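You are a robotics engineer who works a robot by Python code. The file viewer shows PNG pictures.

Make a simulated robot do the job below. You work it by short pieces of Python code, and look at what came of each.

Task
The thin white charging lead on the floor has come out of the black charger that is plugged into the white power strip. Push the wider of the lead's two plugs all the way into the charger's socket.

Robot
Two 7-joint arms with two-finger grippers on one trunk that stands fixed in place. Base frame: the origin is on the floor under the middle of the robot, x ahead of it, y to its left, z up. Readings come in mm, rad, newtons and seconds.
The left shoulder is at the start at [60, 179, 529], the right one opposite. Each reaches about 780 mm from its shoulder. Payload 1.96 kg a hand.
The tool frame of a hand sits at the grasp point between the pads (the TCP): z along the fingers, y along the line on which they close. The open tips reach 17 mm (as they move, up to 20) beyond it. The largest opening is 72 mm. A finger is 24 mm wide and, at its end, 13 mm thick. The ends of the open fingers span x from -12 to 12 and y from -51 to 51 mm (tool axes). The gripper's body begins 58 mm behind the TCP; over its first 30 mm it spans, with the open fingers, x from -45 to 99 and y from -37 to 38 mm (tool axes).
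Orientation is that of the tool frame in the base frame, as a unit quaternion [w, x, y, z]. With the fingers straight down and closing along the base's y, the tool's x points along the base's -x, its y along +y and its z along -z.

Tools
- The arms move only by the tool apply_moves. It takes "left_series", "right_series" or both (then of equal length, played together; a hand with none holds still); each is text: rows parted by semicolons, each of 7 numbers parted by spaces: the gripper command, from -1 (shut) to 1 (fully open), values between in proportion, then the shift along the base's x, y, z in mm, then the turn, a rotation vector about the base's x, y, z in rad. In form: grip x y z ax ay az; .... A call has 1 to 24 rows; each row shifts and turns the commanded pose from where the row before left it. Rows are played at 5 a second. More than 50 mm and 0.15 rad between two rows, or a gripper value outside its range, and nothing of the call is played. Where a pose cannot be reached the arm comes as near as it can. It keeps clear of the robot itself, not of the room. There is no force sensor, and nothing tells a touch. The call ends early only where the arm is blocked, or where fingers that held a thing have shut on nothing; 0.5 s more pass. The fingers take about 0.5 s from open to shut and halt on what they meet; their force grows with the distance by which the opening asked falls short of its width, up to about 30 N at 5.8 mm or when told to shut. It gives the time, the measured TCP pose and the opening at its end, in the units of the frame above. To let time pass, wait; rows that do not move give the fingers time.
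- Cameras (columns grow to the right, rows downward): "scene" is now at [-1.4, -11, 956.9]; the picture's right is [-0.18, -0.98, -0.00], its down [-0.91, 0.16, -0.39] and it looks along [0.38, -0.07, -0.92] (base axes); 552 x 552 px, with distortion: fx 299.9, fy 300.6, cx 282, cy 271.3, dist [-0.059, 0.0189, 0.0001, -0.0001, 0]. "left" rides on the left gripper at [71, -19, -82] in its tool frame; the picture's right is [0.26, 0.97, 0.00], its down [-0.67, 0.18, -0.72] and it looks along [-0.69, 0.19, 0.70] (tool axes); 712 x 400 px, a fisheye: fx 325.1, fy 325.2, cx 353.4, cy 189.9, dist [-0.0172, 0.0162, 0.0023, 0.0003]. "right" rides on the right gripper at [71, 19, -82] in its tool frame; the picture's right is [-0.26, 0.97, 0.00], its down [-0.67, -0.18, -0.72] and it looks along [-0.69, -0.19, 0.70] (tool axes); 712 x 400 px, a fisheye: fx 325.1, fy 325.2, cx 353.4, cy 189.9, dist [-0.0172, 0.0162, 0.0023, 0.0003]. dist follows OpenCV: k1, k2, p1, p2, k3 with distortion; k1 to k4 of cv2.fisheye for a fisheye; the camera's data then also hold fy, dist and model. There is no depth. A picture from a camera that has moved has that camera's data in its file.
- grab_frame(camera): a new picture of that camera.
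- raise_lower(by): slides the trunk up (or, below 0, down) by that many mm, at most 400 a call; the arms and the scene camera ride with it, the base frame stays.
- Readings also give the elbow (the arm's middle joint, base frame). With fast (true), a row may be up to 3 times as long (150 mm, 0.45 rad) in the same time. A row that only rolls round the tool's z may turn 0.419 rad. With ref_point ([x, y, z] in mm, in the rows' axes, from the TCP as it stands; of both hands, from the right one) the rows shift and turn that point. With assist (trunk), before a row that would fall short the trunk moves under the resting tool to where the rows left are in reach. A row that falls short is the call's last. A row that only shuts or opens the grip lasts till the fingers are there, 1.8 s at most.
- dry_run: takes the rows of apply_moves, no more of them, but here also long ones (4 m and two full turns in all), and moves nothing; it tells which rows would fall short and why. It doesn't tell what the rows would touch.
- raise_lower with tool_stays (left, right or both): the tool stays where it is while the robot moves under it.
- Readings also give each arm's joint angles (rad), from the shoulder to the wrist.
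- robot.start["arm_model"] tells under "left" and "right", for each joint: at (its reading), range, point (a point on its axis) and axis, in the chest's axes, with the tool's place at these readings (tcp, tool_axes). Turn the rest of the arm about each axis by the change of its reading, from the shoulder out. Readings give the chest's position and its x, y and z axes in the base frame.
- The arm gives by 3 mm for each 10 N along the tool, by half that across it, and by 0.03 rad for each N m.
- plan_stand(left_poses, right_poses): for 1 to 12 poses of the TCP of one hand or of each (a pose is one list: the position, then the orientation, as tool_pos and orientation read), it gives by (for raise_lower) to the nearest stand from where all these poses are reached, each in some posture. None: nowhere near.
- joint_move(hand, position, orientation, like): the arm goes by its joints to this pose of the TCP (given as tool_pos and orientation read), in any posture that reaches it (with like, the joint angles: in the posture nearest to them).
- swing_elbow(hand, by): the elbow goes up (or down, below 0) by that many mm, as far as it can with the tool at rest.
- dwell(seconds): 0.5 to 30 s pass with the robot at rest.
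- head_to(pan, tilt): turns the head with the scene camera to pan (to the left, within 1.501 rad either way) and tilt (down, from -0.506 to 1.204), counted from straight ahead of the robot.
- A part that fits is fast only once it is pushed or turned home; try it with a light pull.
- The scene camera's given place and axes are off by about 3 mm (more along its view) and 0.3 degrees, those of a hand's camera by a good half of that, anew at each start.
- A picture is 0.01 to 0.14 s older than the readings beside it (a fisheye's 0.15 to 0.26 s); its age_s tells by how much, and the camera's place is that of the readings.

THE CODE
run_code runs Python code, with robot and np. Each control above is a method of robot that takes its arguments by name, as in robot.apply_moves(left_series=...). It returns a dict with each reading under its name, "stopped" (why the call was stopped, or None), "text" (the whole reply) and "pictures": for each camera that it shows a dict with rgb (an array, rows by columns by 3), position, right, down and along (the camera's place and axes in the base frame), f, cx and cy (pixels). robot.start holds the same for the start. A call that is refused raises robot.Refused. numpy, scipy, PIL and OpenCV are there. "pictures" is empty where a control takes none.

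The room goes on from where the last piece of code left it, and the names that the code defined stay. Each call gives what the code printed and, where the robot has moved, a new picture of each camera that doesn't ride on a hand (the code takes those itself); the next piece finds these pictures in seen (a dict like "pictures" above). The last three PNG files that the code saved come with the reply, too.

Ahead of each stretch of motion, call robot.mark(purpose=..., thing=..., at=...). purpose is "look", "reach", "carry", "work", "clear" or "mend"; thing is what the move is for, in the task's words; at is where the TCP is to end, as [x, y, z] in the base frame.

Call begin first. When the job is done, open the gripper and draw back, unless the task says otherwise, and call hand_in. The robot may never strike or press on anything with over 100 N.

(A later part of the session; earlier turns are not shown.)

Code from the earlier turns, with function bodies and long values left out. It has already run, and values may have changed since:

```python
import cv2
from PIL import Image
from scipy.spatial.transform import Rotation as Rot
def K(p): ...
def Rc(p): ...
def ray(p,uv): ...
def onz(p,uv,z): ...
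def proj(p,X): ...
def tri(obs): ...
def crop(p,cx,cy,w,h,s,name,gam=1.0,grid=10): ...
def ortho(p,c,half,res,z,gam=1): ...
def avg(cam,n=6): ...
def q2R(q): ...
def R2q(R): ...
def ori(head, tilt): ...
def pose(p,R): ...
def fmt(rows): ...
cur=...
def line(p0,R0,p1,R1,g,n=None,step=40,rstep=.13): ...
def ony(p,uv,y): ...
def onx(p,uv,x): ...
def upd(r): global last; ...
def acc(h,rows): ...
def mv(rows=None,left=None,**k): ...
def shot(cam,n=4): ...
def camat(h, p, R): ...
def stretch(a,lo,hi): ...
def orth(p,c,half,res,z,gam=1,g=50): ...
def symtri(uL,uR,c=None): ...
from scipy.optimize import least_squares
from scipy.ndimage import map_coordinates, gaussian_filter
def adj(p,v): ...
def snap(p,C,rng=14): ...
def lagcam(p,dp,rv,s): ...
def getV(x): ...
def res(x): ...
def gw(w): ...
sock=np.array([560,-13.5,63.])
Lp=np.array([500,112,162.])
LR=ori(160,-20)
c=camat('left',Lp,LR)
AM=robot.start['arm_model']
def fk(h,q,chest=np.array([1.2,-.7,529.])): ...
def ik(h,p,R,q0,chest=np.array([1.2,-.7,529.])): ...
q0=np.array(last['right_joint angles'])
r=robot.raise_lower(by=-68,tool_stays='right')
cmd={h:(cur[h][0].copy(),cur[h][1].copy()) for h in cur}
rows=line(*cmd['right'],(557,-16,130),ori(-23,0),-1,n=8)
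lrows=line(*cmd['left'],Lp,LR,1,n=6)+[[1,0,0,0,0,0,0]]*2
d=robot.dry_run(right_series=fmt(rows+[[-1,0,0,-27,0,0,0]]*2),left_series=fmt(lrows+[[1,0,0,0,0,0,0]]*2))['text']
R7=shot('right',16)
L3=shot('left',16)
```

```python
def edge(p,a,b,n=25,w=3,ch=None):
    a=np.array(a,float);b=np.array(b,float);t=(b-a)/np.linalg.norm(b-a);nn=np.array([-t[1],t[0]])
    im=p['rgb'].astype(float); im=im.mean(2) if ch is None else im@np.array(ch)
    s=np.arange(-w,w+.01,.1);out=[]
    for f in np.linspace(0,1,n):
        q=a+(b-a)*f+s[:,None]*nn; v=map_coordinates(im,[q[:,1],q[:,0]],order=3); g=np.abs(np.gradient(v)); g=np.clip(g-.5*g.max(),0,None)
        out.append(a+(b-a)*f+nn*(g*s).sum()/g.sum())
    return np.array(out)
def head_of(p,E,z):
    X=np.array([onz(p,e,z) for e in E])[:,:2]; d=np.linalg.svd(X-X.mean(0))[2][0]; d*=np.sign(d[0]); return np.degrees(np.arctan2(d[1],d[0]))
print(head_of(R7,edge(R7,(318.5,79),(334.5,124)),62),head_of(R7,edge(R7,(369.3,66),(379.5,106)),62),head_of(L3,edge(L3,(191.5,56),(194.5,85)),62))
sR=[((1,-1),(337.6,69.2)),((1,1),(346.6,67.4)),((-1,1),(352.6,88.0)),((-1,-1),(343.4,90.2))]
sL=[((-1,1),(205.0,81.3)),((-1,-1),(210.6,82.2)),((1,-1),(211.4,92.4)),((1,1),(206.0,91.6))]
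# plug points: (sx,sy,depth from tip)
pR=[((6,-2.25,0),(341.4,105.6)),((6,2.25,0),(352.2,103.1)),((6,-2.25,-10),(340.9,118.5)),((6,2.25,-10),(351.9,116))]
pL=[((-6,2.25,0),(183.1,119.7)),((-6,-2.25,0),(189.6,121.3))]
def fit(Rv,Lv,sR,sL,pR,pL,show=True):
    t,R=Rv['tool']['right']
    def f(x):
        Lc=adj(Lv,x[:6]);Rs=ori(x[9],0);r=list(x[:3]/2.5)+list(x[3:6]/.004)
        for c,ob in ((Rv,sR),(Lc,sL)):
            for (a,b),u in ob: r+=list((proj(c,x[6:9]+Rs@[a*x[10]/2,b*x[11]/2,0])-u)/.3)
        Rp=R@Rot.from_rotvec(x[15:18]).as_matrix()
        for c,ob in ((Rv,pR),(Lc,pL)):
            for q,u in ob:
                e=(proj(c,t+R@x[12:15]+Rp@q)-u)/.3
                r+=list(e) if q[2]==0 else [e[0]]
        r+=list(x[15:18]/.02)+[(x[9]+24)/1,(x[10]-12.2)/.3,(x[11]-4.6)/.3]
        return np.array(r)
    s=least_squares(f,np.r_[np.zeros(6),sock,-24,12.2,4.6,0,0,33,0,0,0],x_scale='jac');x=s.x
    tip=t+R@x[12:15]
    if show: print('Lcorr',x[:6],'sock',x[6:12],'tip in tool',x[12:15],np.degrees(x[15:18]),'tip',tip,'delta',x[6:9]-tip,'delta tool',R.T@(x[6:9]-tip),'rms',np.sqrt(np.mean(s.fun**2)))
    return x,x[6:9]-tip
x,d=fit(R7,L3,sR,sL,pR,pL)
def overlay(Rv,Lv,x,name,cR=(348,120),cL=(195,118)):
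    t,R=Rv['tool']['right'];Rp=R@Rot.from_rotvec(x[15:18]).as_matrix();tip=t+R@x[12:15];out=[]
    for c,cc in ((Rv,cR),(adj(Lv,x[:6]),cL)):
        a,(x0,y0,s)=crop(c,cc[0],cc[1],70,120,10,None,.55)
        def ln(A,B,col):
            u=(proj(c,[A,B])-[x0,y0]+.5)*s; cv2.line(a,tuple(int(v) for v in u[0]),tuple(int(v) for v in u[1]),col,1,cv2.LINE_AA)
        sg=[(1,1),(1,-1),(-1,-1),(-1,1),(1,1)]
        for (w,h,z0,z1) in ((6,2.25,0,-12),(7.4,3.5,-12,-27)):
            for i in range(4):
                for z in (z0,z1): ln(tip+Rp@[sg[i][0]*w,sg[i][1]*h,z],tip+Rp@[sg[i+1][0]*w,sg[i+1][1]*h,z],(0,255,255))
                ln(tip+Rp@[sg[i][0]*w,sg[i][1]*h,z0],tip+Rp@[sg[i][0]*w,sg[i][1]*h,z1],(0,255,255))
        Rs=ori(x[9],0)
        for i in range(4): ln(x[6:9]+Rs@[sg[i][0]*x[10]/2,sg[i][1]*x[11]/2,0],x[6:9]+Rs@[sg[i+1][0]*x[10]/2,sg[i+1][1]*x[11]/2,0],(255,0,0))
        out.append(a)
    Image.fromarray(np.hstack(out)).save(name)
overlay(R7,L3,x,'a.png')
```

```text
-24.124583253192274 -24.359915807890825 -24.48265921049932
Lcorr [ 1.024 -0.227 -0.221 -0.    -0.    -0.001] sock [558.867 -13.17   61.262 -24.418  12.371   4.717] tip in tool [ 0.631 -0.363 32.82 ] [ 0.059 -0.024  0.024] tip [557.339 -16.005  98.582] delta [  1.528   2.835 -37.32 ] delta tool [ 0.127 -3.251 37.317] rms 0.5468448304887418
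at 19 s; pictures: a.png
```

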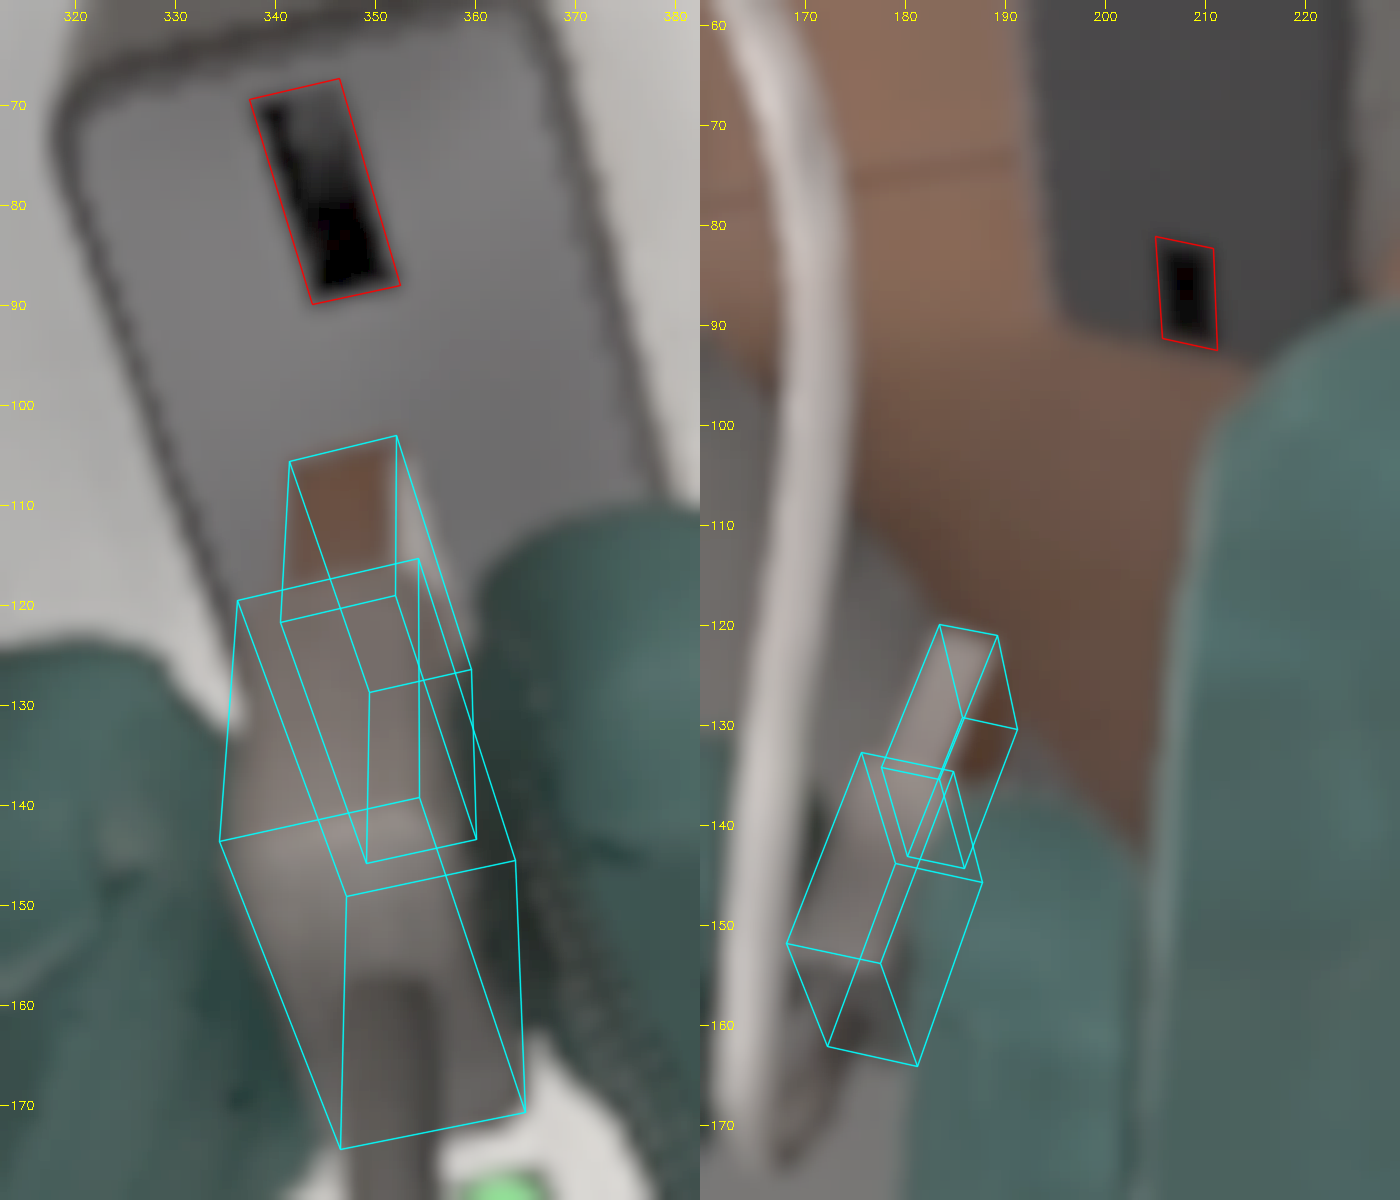

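```python
robot.mark(purpose='carry',thing="the wider plug of the charging lead",at=[558,-13.2,97])
mv([[-1,1.0,1.9,-20,0,0,-.013],[-1,.5,.9,-10,0,0,-.006],[-1,0,0,-4,0,0,0]]); upd(robot.dwell(seconds=.5))
R8=shot('right',16);L4=shot('left',16)
overlay(R8,L4,x,'a.png',cL=(200,100))
Image.fromarray(np.hstack([crop(R8,348,110,34,40,20,None,.6,5)[0],crop(stretch(L4['rgb'],0,120),206,94,34,40,20,None,.6,5)[0]])).save('b.png')
```

```text
t 19.9 stopped None R [557.4, -13.8, 98.2] [-0.001, 0.978, -0.21, -0.001] 7.7 [-0.674, 1.531, -0.752, 0.934, -2.168, -0.972, 0.368] [284.2, -28.6, 446.6] chest [0.8, 0.8, 460.8]
t 20.4 stopped None R [557.5, -13.9, 98.0] [-0.001, 0.978, -0.21, 0.0] 7.7 [-0.672, 1.531, -0.752, 0.932, -2.168, -0.972, 0.37] [284.2, -28.6, 446.6] chest [0.8, 0.8, 460.8]
at 20 s; pictures: scene, a.png, b.png
```

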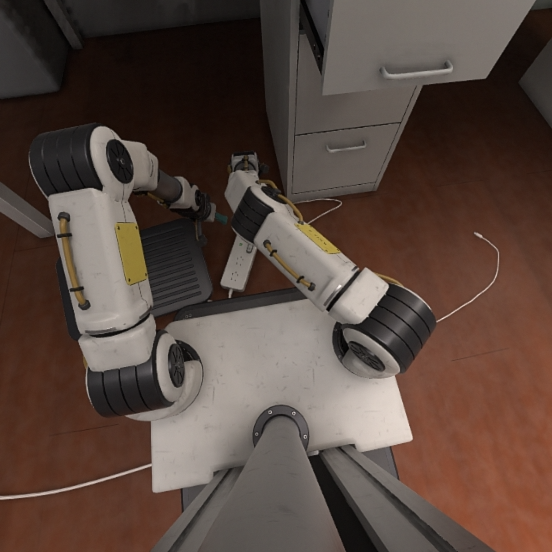

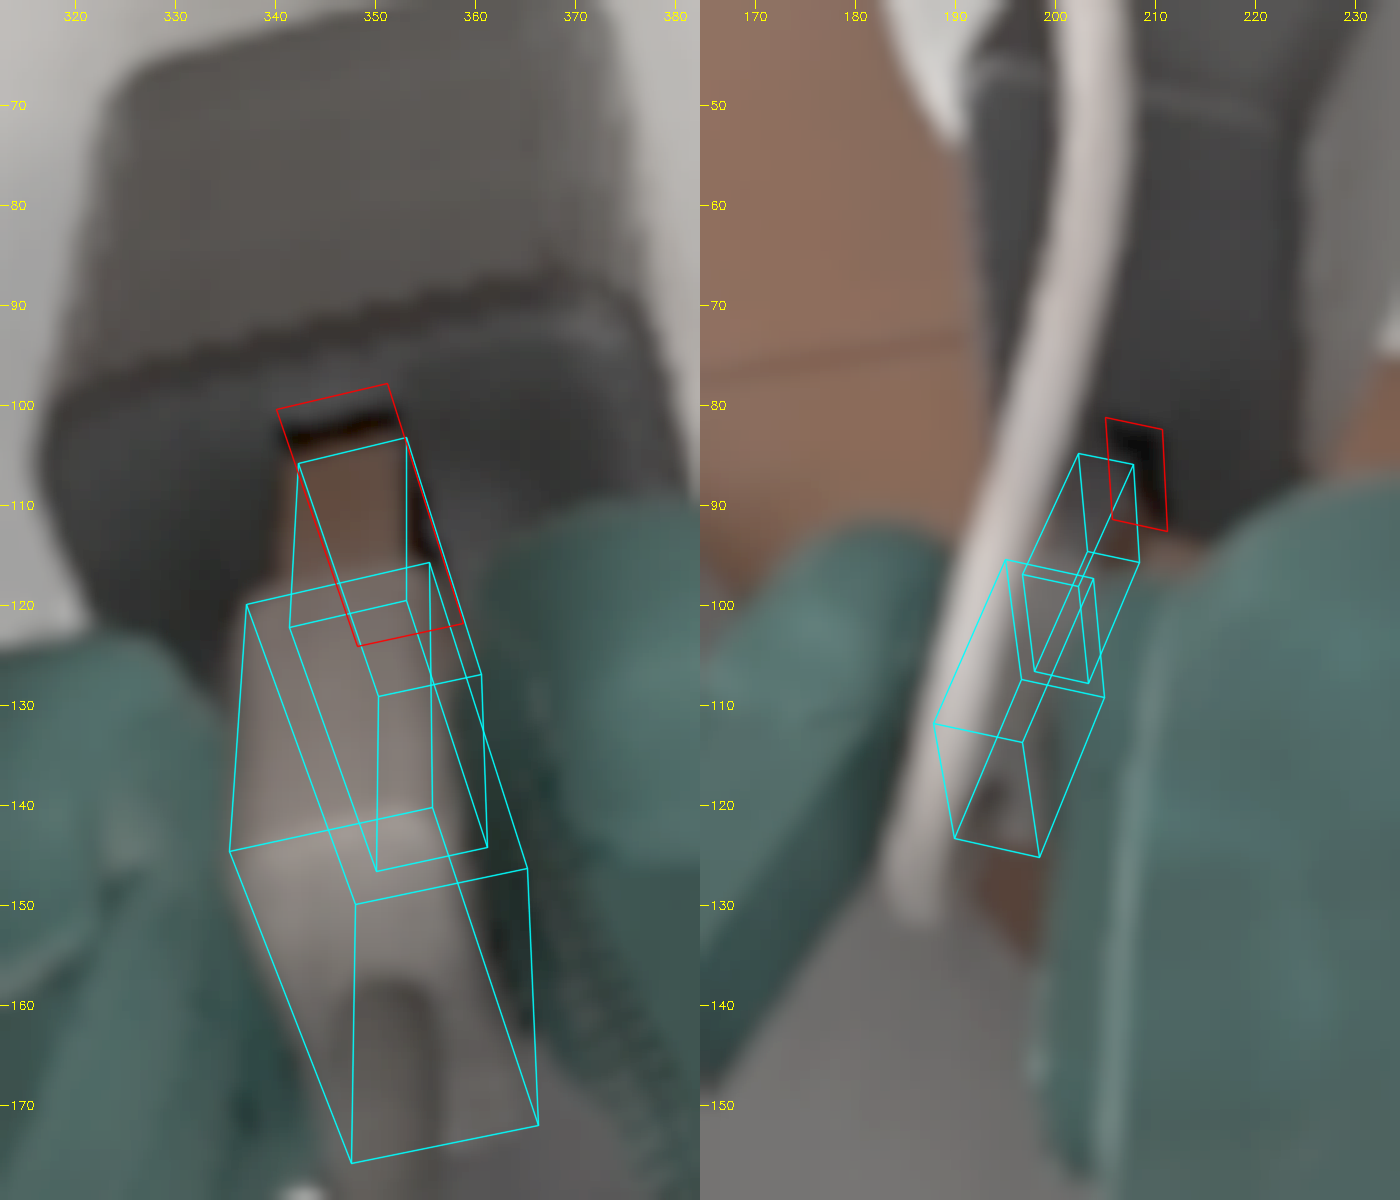

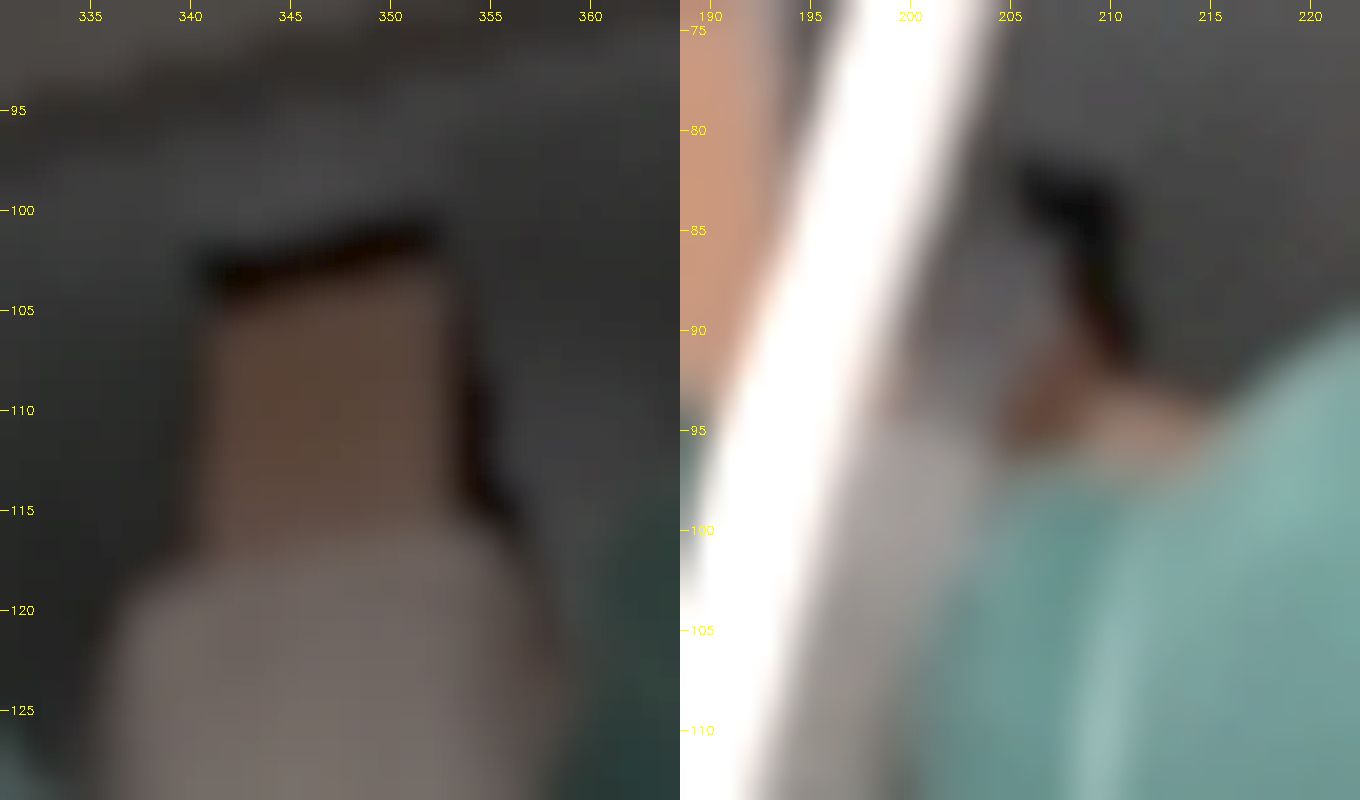

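```python
x2,d2=fit(R8,L4,[((1,-1),(340.3,101.7)),((1,1),(352.2,99.1))],sL,pR,[((-6,2.25,0),(202.4,84.3)),((-6,-2.25,0),(208.0,85.6))])
print(cmd['right'][0])
```

```text
Lcorr [ 0.8   -0.023 -0.091 -0.     0.    -0.001] sock [558.376 -12.991  61.332 -24.061  12.233   4.841] tip in tool [ 0.522 -0.579 33.31 ] [-0.204 -0.071 -1.596] tip [558.228 -13.522  64.691] delta [ 0.149  0.531 -3.359] delta tool [-0.081 -0.539  3.36 ] rms 0.6030631053627459
[558.5 -13.2  96. ]
at 20 s; pictures: none, as the robot has not moved
```

```python
robot.mark(purpose='work',thing="the wider plug, into the charger's socket",at=[557.7,-13.3,82.5])
mv([[-1,.2,.55,-2,0,0,0],[-1,0,0,-2,0,0,0],[-1,0,0,-2.5,0,0,0]]); upd(robot.dwell(seconds=.5))
def look2():
    global Rn,Ln
    Rn=shot('right',10);Ln=shot('left',10)
    overlay(Rn,Ln,x2,'a.png',cL=(200,90))
    Image.fromarray(np.hstack([crop(Rn,348,124,56,70,12,None,.6,10)[0],crop(stretch(Ln['rgb'],0,160),206,94,56,70,12,None,.6,10)[0]])).save('b.png')
look2();R9=Rn
```

```text
t 21.5 stopped None R [558.9, -11.7, 89.6] [-0.001, 0.978, -0.21, 0.0] 7.7 [-0.667, 1.553, -0.75, 0.908, -2.166, -0.969, 0.379] [287.4, -32.8, 441.2] chest [0.8, 0.8, 460.8]
t 22.0 stopped None R [559.2, -11.8, 89.6] [-0.001, 0.978, -0.21, 0.0] 7.7 [-0.665, 1.555, -0.75, 0.904, -2.166, -0.97, 0.38] [287.4, -32.8, 441.2] chest [0.8, 0.8, 460.8]
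at 22 s; pictures: scene, a.png, b.png
```

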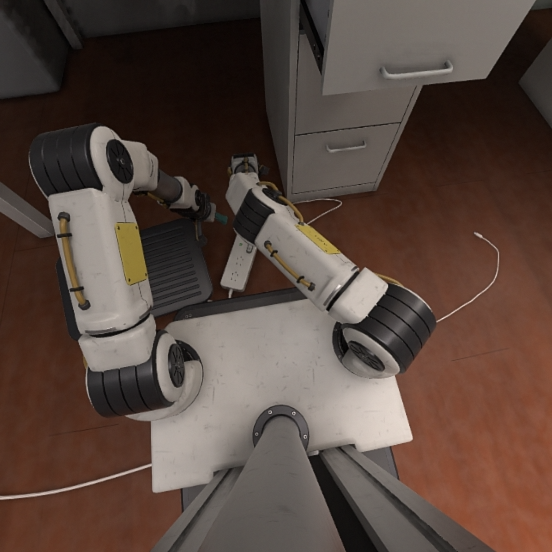

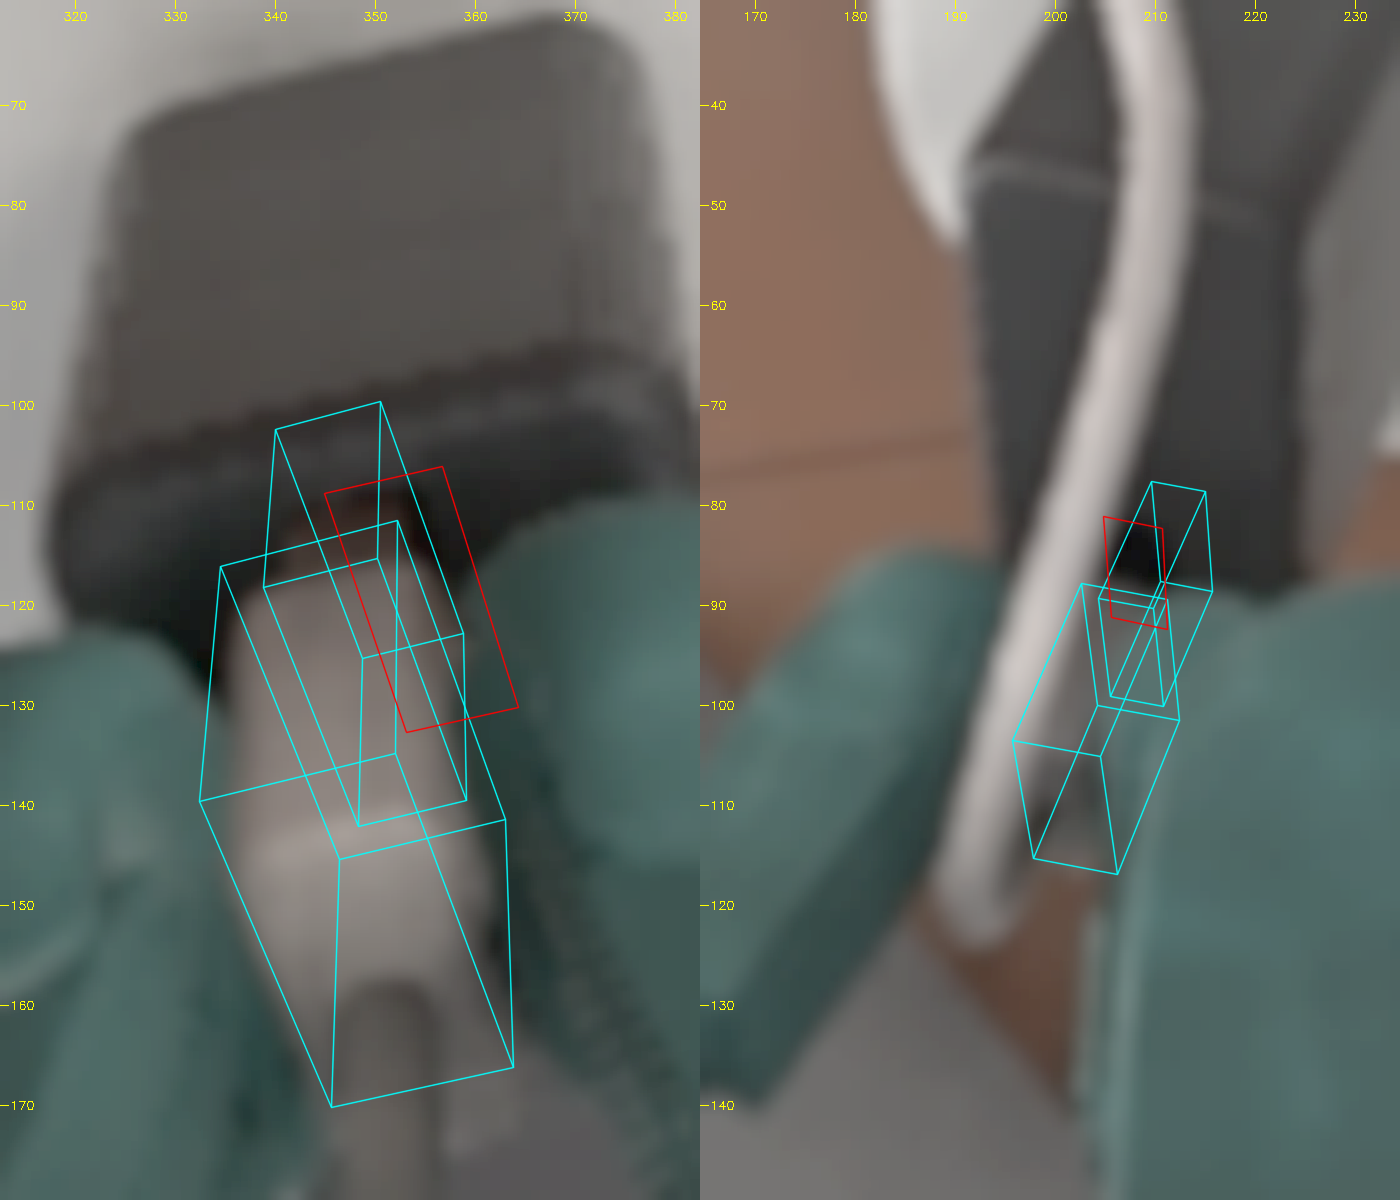

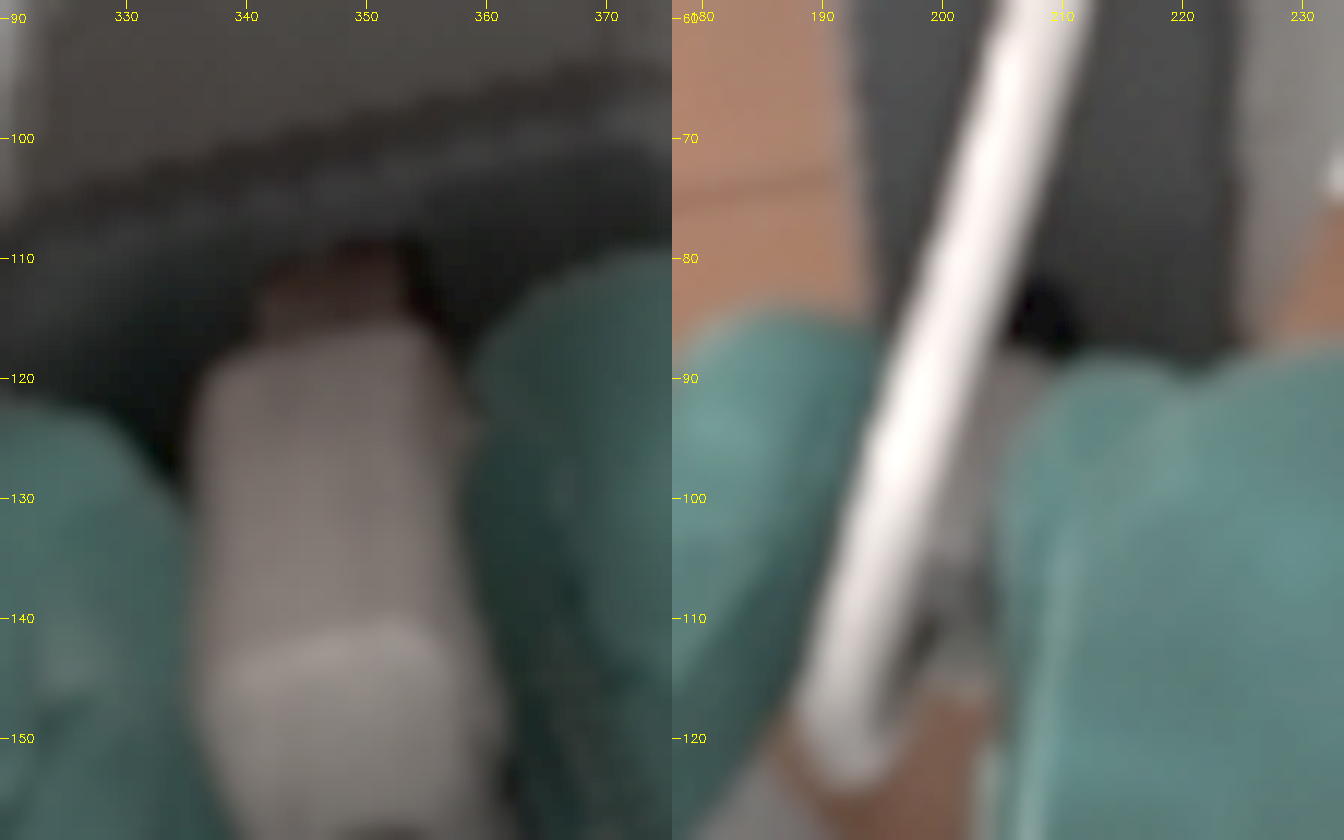

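```python
robot.mark(purpose='work',thing="the wider plug, into the charger's socket",at=[558.7,-12.6,80.5])
mv([[-1,0,0,-2.5,0,0,0]]*3+[[-1,0,0,-2,0,0,0]]); upd(robot.dwell(seconds=.5))
def look3():
    global Rn,Ln
    Rn=shot('right',10);Ln=shot('left',10)
    Image.fromarray(np.hstack([crop(Rn,348,120,70,120,10,None,.55)[0],crop(Ln,210,75,70,120,10,None,.55)[0]])).save('a.png')
    Image.fromarray(np.vstack([Rn['rgb'],Ln['rgb']])).resize((1068,1200),Image.LANCZOS).save('w.png')
look3();R10=Rn;L6=Ln;print(cmd['right'][0])
```

```text
t 23.1 stopped None R [560.0, -12.7, 84.0] [0.0, 0.978, -0.21, 0.001] 7.7 [-0.656, 1.58, -0.75, 0.874, -2.164, -0.965, 0.391] [287.8, -33.7, 432.7] chest [0.6, 0.9, 461.0]
t 23.6 stopped None R [559.7, -13.1, 84.4] [0.0, 0.978, -0.21, 0.0] 7.7 [-0.656, 1.58, -0.752, 0.876, -2.164, -0.967, 0.389] [287.8, -33.7, 432.7] chest [0.5, 0.8, 460.9]
[558.7  -12.65  80.  ]
at 24 s; pictures: scene, a.png, w.png
```

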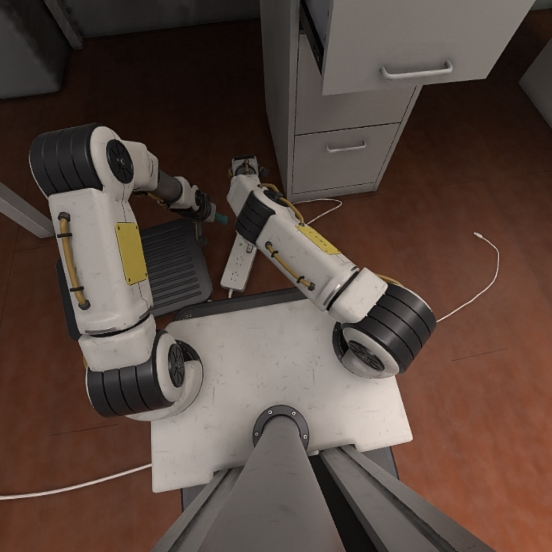

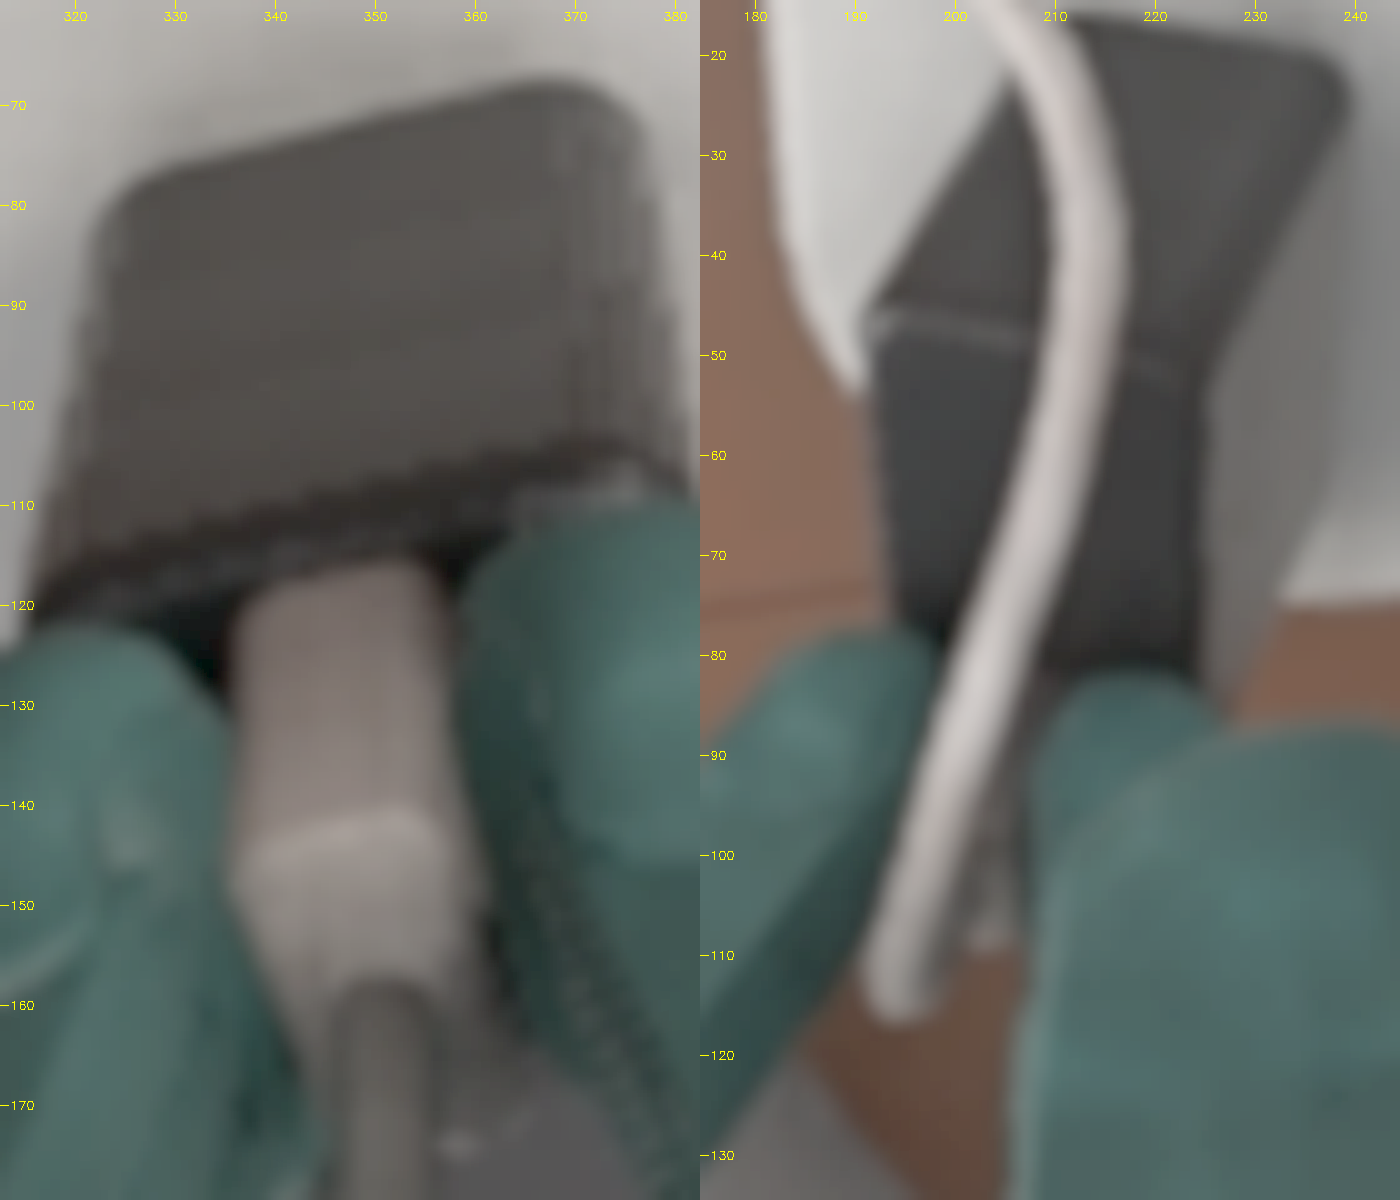

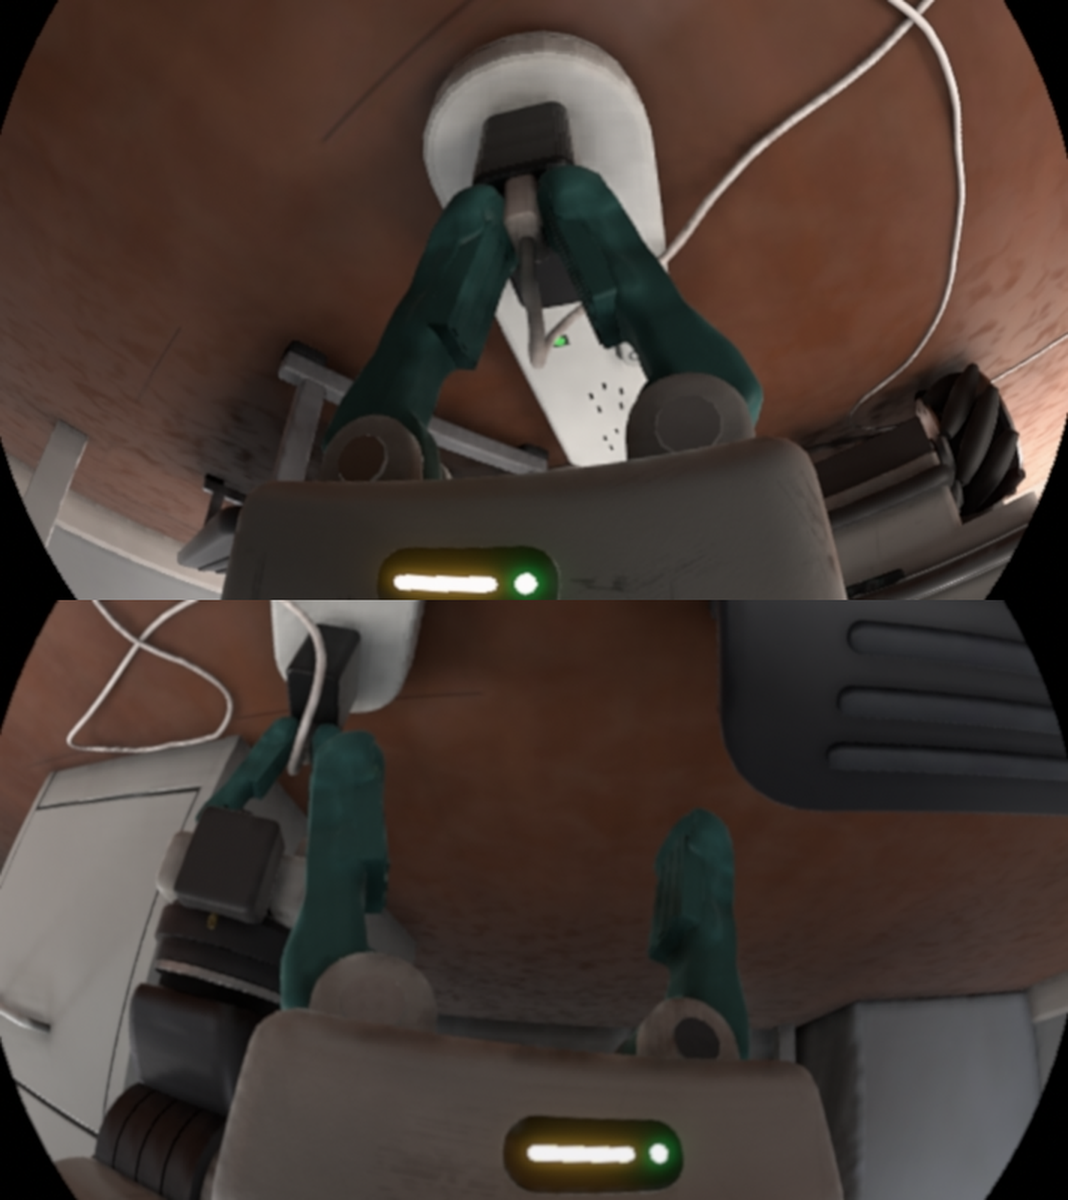

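```python
def shift(A,B,box):
    x0,y0,x1,y1=box
    a=A['rgb'].astype(float).mean(2);b=B['rgb'].astype(float).mean(2)
    Y,X=np.mgrid[y0:y1,x0:x1];t=a[y0:y1,x0:x1];t=(t-t.mean())/t.std()
    def f(s):
        v=map_coordinates(b,[Y+s[1],X+s[0]],order=1);return ((v-v.mean())/v.std()-t).ravel()
    best=min(((np.sum(f((i,j))**2),i,j) for i in range(-16,17) for j in range(-20,21)))
    return least_squares(f,[best[1]+.1,best[2]+.1],diff_step=None).x
print('R8',shift(R10,R8,(312,60,385,100)),'L4',shift(L6,L4,(175,130,215,175)) )
robot.mark(purpose='work',thing="the wider plug, into the charger's socket",at=[558.7,-12.6,81])
mv([[-1,0,0,-2,0,0,0],[-1,0,0,-2,0,0,0]]); upd(robot.dwell(seconds=.5))
look3();R11=Rn;L7=Ln
print('R',shift(R10,R11,(312,60,385,100)),'L body',shift(L6,L7,(125,135,185,200)),'L finger',shift(L6,L7,(160,85,190,120)),'L charger',shift(L6,L7,(220,10,250,70)))
```

```text
R8 [ -1.615 -10.817] L4 [-8.332 22.535]
t 24.5 stopped None R [559.8, -13.0, 84.3] [0.001, 0.978, -0.21, 0.002] 7.7 [-0.658, 1.58, -0.752, 0.876, -2.164, -0.963, 0.389] [286.0, -31.3, 434.6] chest [-0.0, 0.9, 461.0]
t 25.0 stopped None R [559.8, -13.0, 84.3] [0.001, 0.978, -0.21, 0.002] 7.7 [-0.658, 1.58, -0.752, 0.878, -2.164, -0.963, 0.389] [286.0, -31.3, 434.6] chest [0.1, 0.9, 460.9]
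R [0.146 0.37 ] L body [ 0.165 -0.701] L finger [ 0.087 -0.2  ] L charger [ 0.068 -0.042]
at 25 s; pictures: scene, a.png, w.png
```

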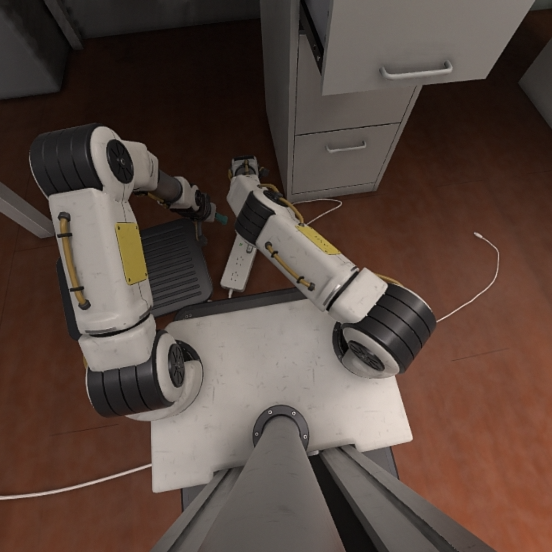

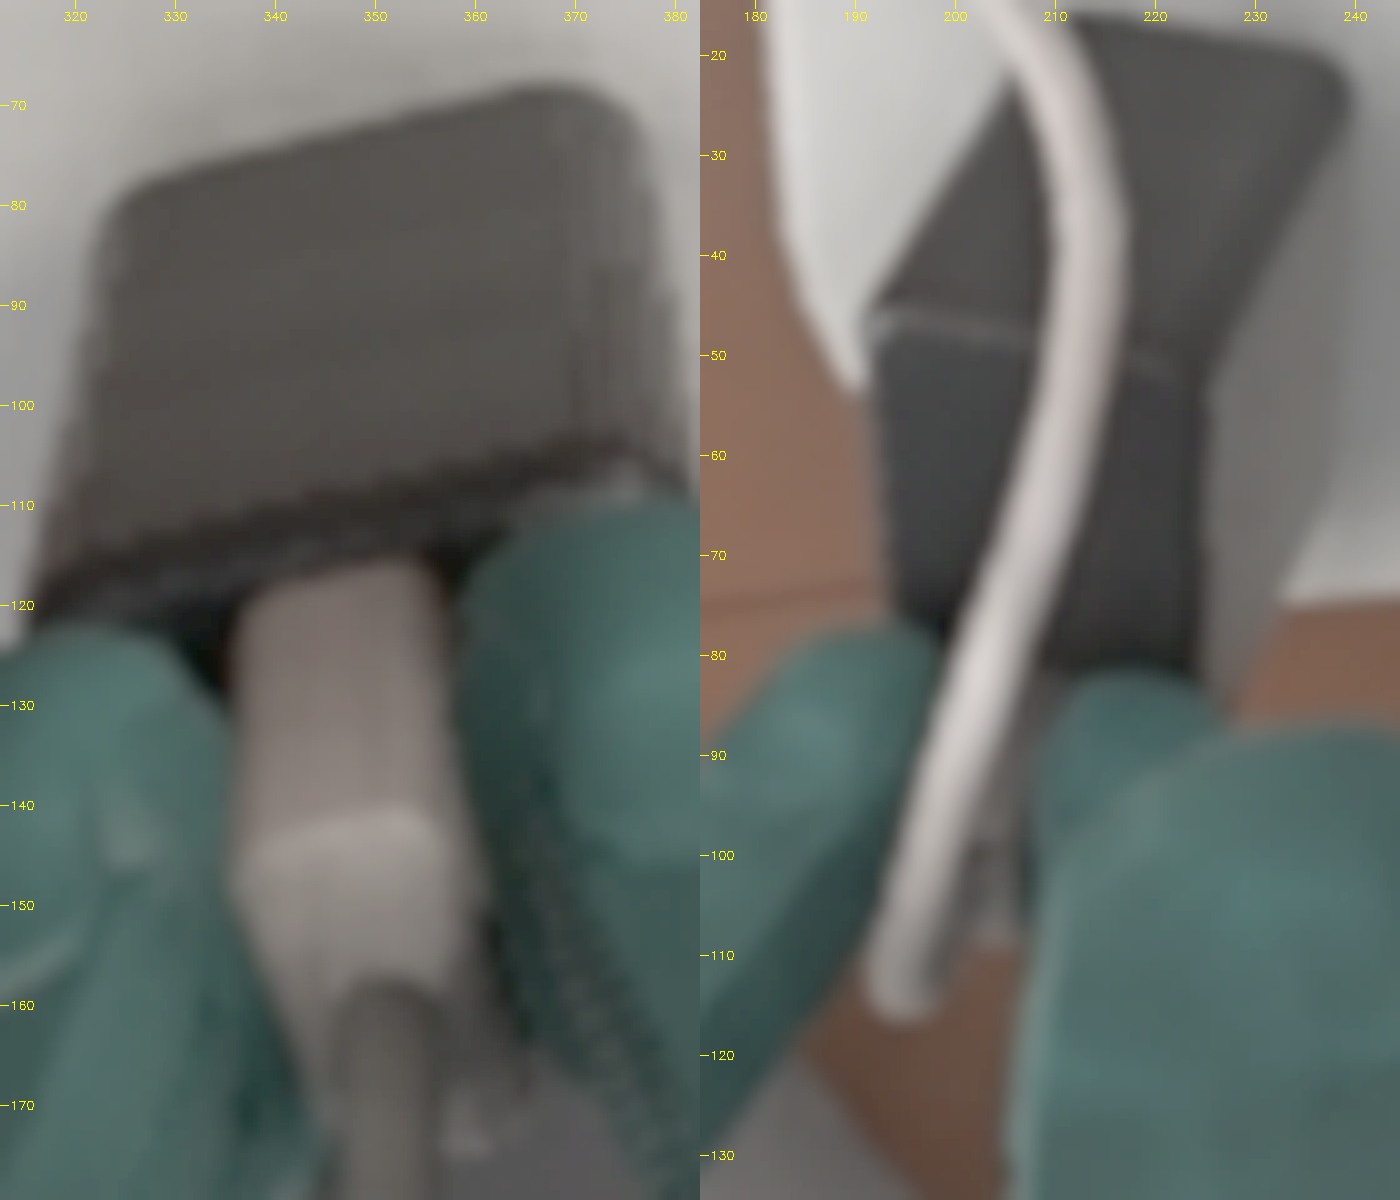

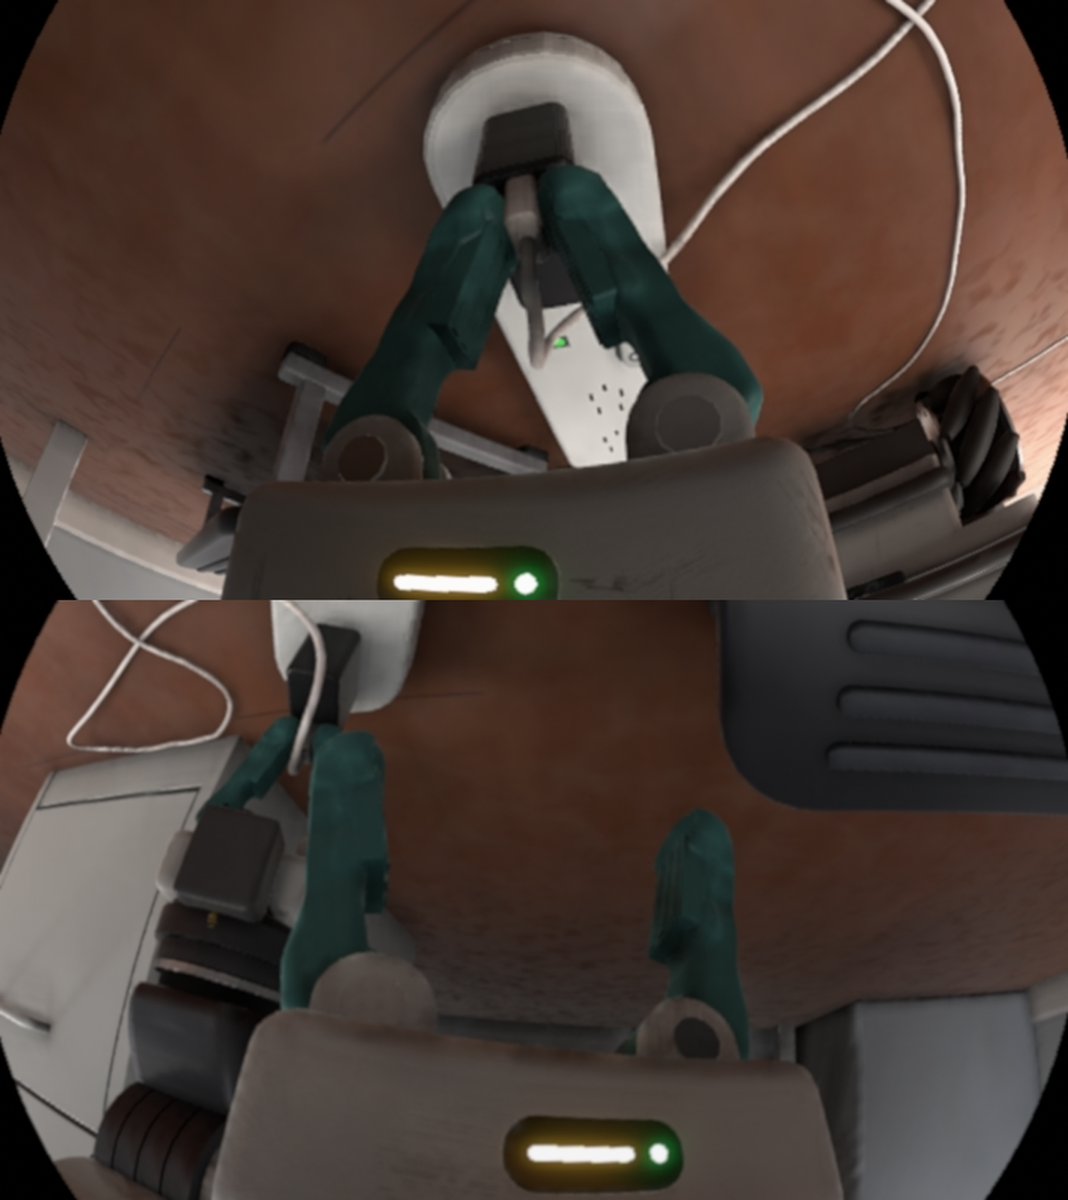

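```python
import matplotlib
```

```text
Traceback (most recent call last):
  File "code34", line 2, in <module>
    import matplotlib
ModuleNotFoundError: No module named 'matplotlib'
at 25 s; pictures: none, as the robot has not moved
```

```python
def prof(p,col,r0,r1):
    im=p['rgb'].astype(float).mean(2);rr=np.arange(r0,r1,.25)
    return rr,np.mean([map_coordinates(im,[rr-.225*k,np.full_like(rr,col+k)],order=3) for k in range(-4,5)],0)
img=np.full((900,1400,3),255,np.uint8)
for i,(n,p) in enumerate([('R7',R7),('R8',R8),('R9',R9),('R10',R10),('R11',R11)]):
    rr,v=prof(p,346,35,130)
    P_=np.c_[(rr-35)*14+30,170*(i+1)-np.clip(v,0,55)*3].astype(np.int32)
    cv2.polylines(img,[P_],False,(0,0,200),1,cv2.LINE_AA);cv2.putText(img,n,(0,170*i+100),0,.5,(0,0,0))
    g=np.gradient(v);print(n,'bottom edge',rr[g.argmin()])
for r_ in range(35,131,5):
    X=(r_-35)*14+30;cv2.line(img,(X,0),(X,860),(200,200,200),1);cv2.putText(img,str(r_),(X-12,880),0,.45,(0,0,0))
Image.fromarray(img).save('a.png')
# plug model at full depth, seen by the left camera
Lc=adj(L3,x[:6]);Rs=ori(-24.3,0)
print('L3 model top edge',proj(Lc,R7['tool']['right'][0]+R7['tool']['right'][1]@(x[12:15]+[-7.3,0,-27])),proj(Lc,R7['tool']['right'][0]+R7['tool']['right'][1]@(x[12:15]+[7.3,0,-27])))
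for gap in (0,1,2,3): print(gap,proj(Lc,[x[6:9]+Rs@[a,0,-b-gap] for a,b in ((-7.3,0),(-7.3,15),(7.3,15))]).round(1).tolist())
Image.fromarray(np.hstack([crop(stretch(L3['rgb'],0,110),178,148,34,50,18,None,.6,5)[0],crop(stretch(L7['rgb'],0,110),205,95,34,50,18,None,.6,5)[0]])).save('b.png')
print(shift(L3,L7,(220,10,250,70)))
```

```text
R7 bottom edge 39.5
R8 bottom edge 60.75
R9 bottom edge 65.75
R10 bottom edge 72.0
R11 bottom edge 72.25
L3 model top edge [172.914 152.894] [176.721 163.099]
0 [[207.9, 80.8], [201.0, 95.9], [202.2, 107.7]]
1 [[207.4, 81.8], [200.6, 96.9], [201.8, 108.7]]
2 [[207.0, 82.8], [200.1, 98.0], [201.4, 109.7]]
3 [[206.5, 83.7], [199.6, 99.1], [201.0, 110.8]]
[ 0.133 -0.05 ]
at 25 s; pictures: a.png, b.png
```

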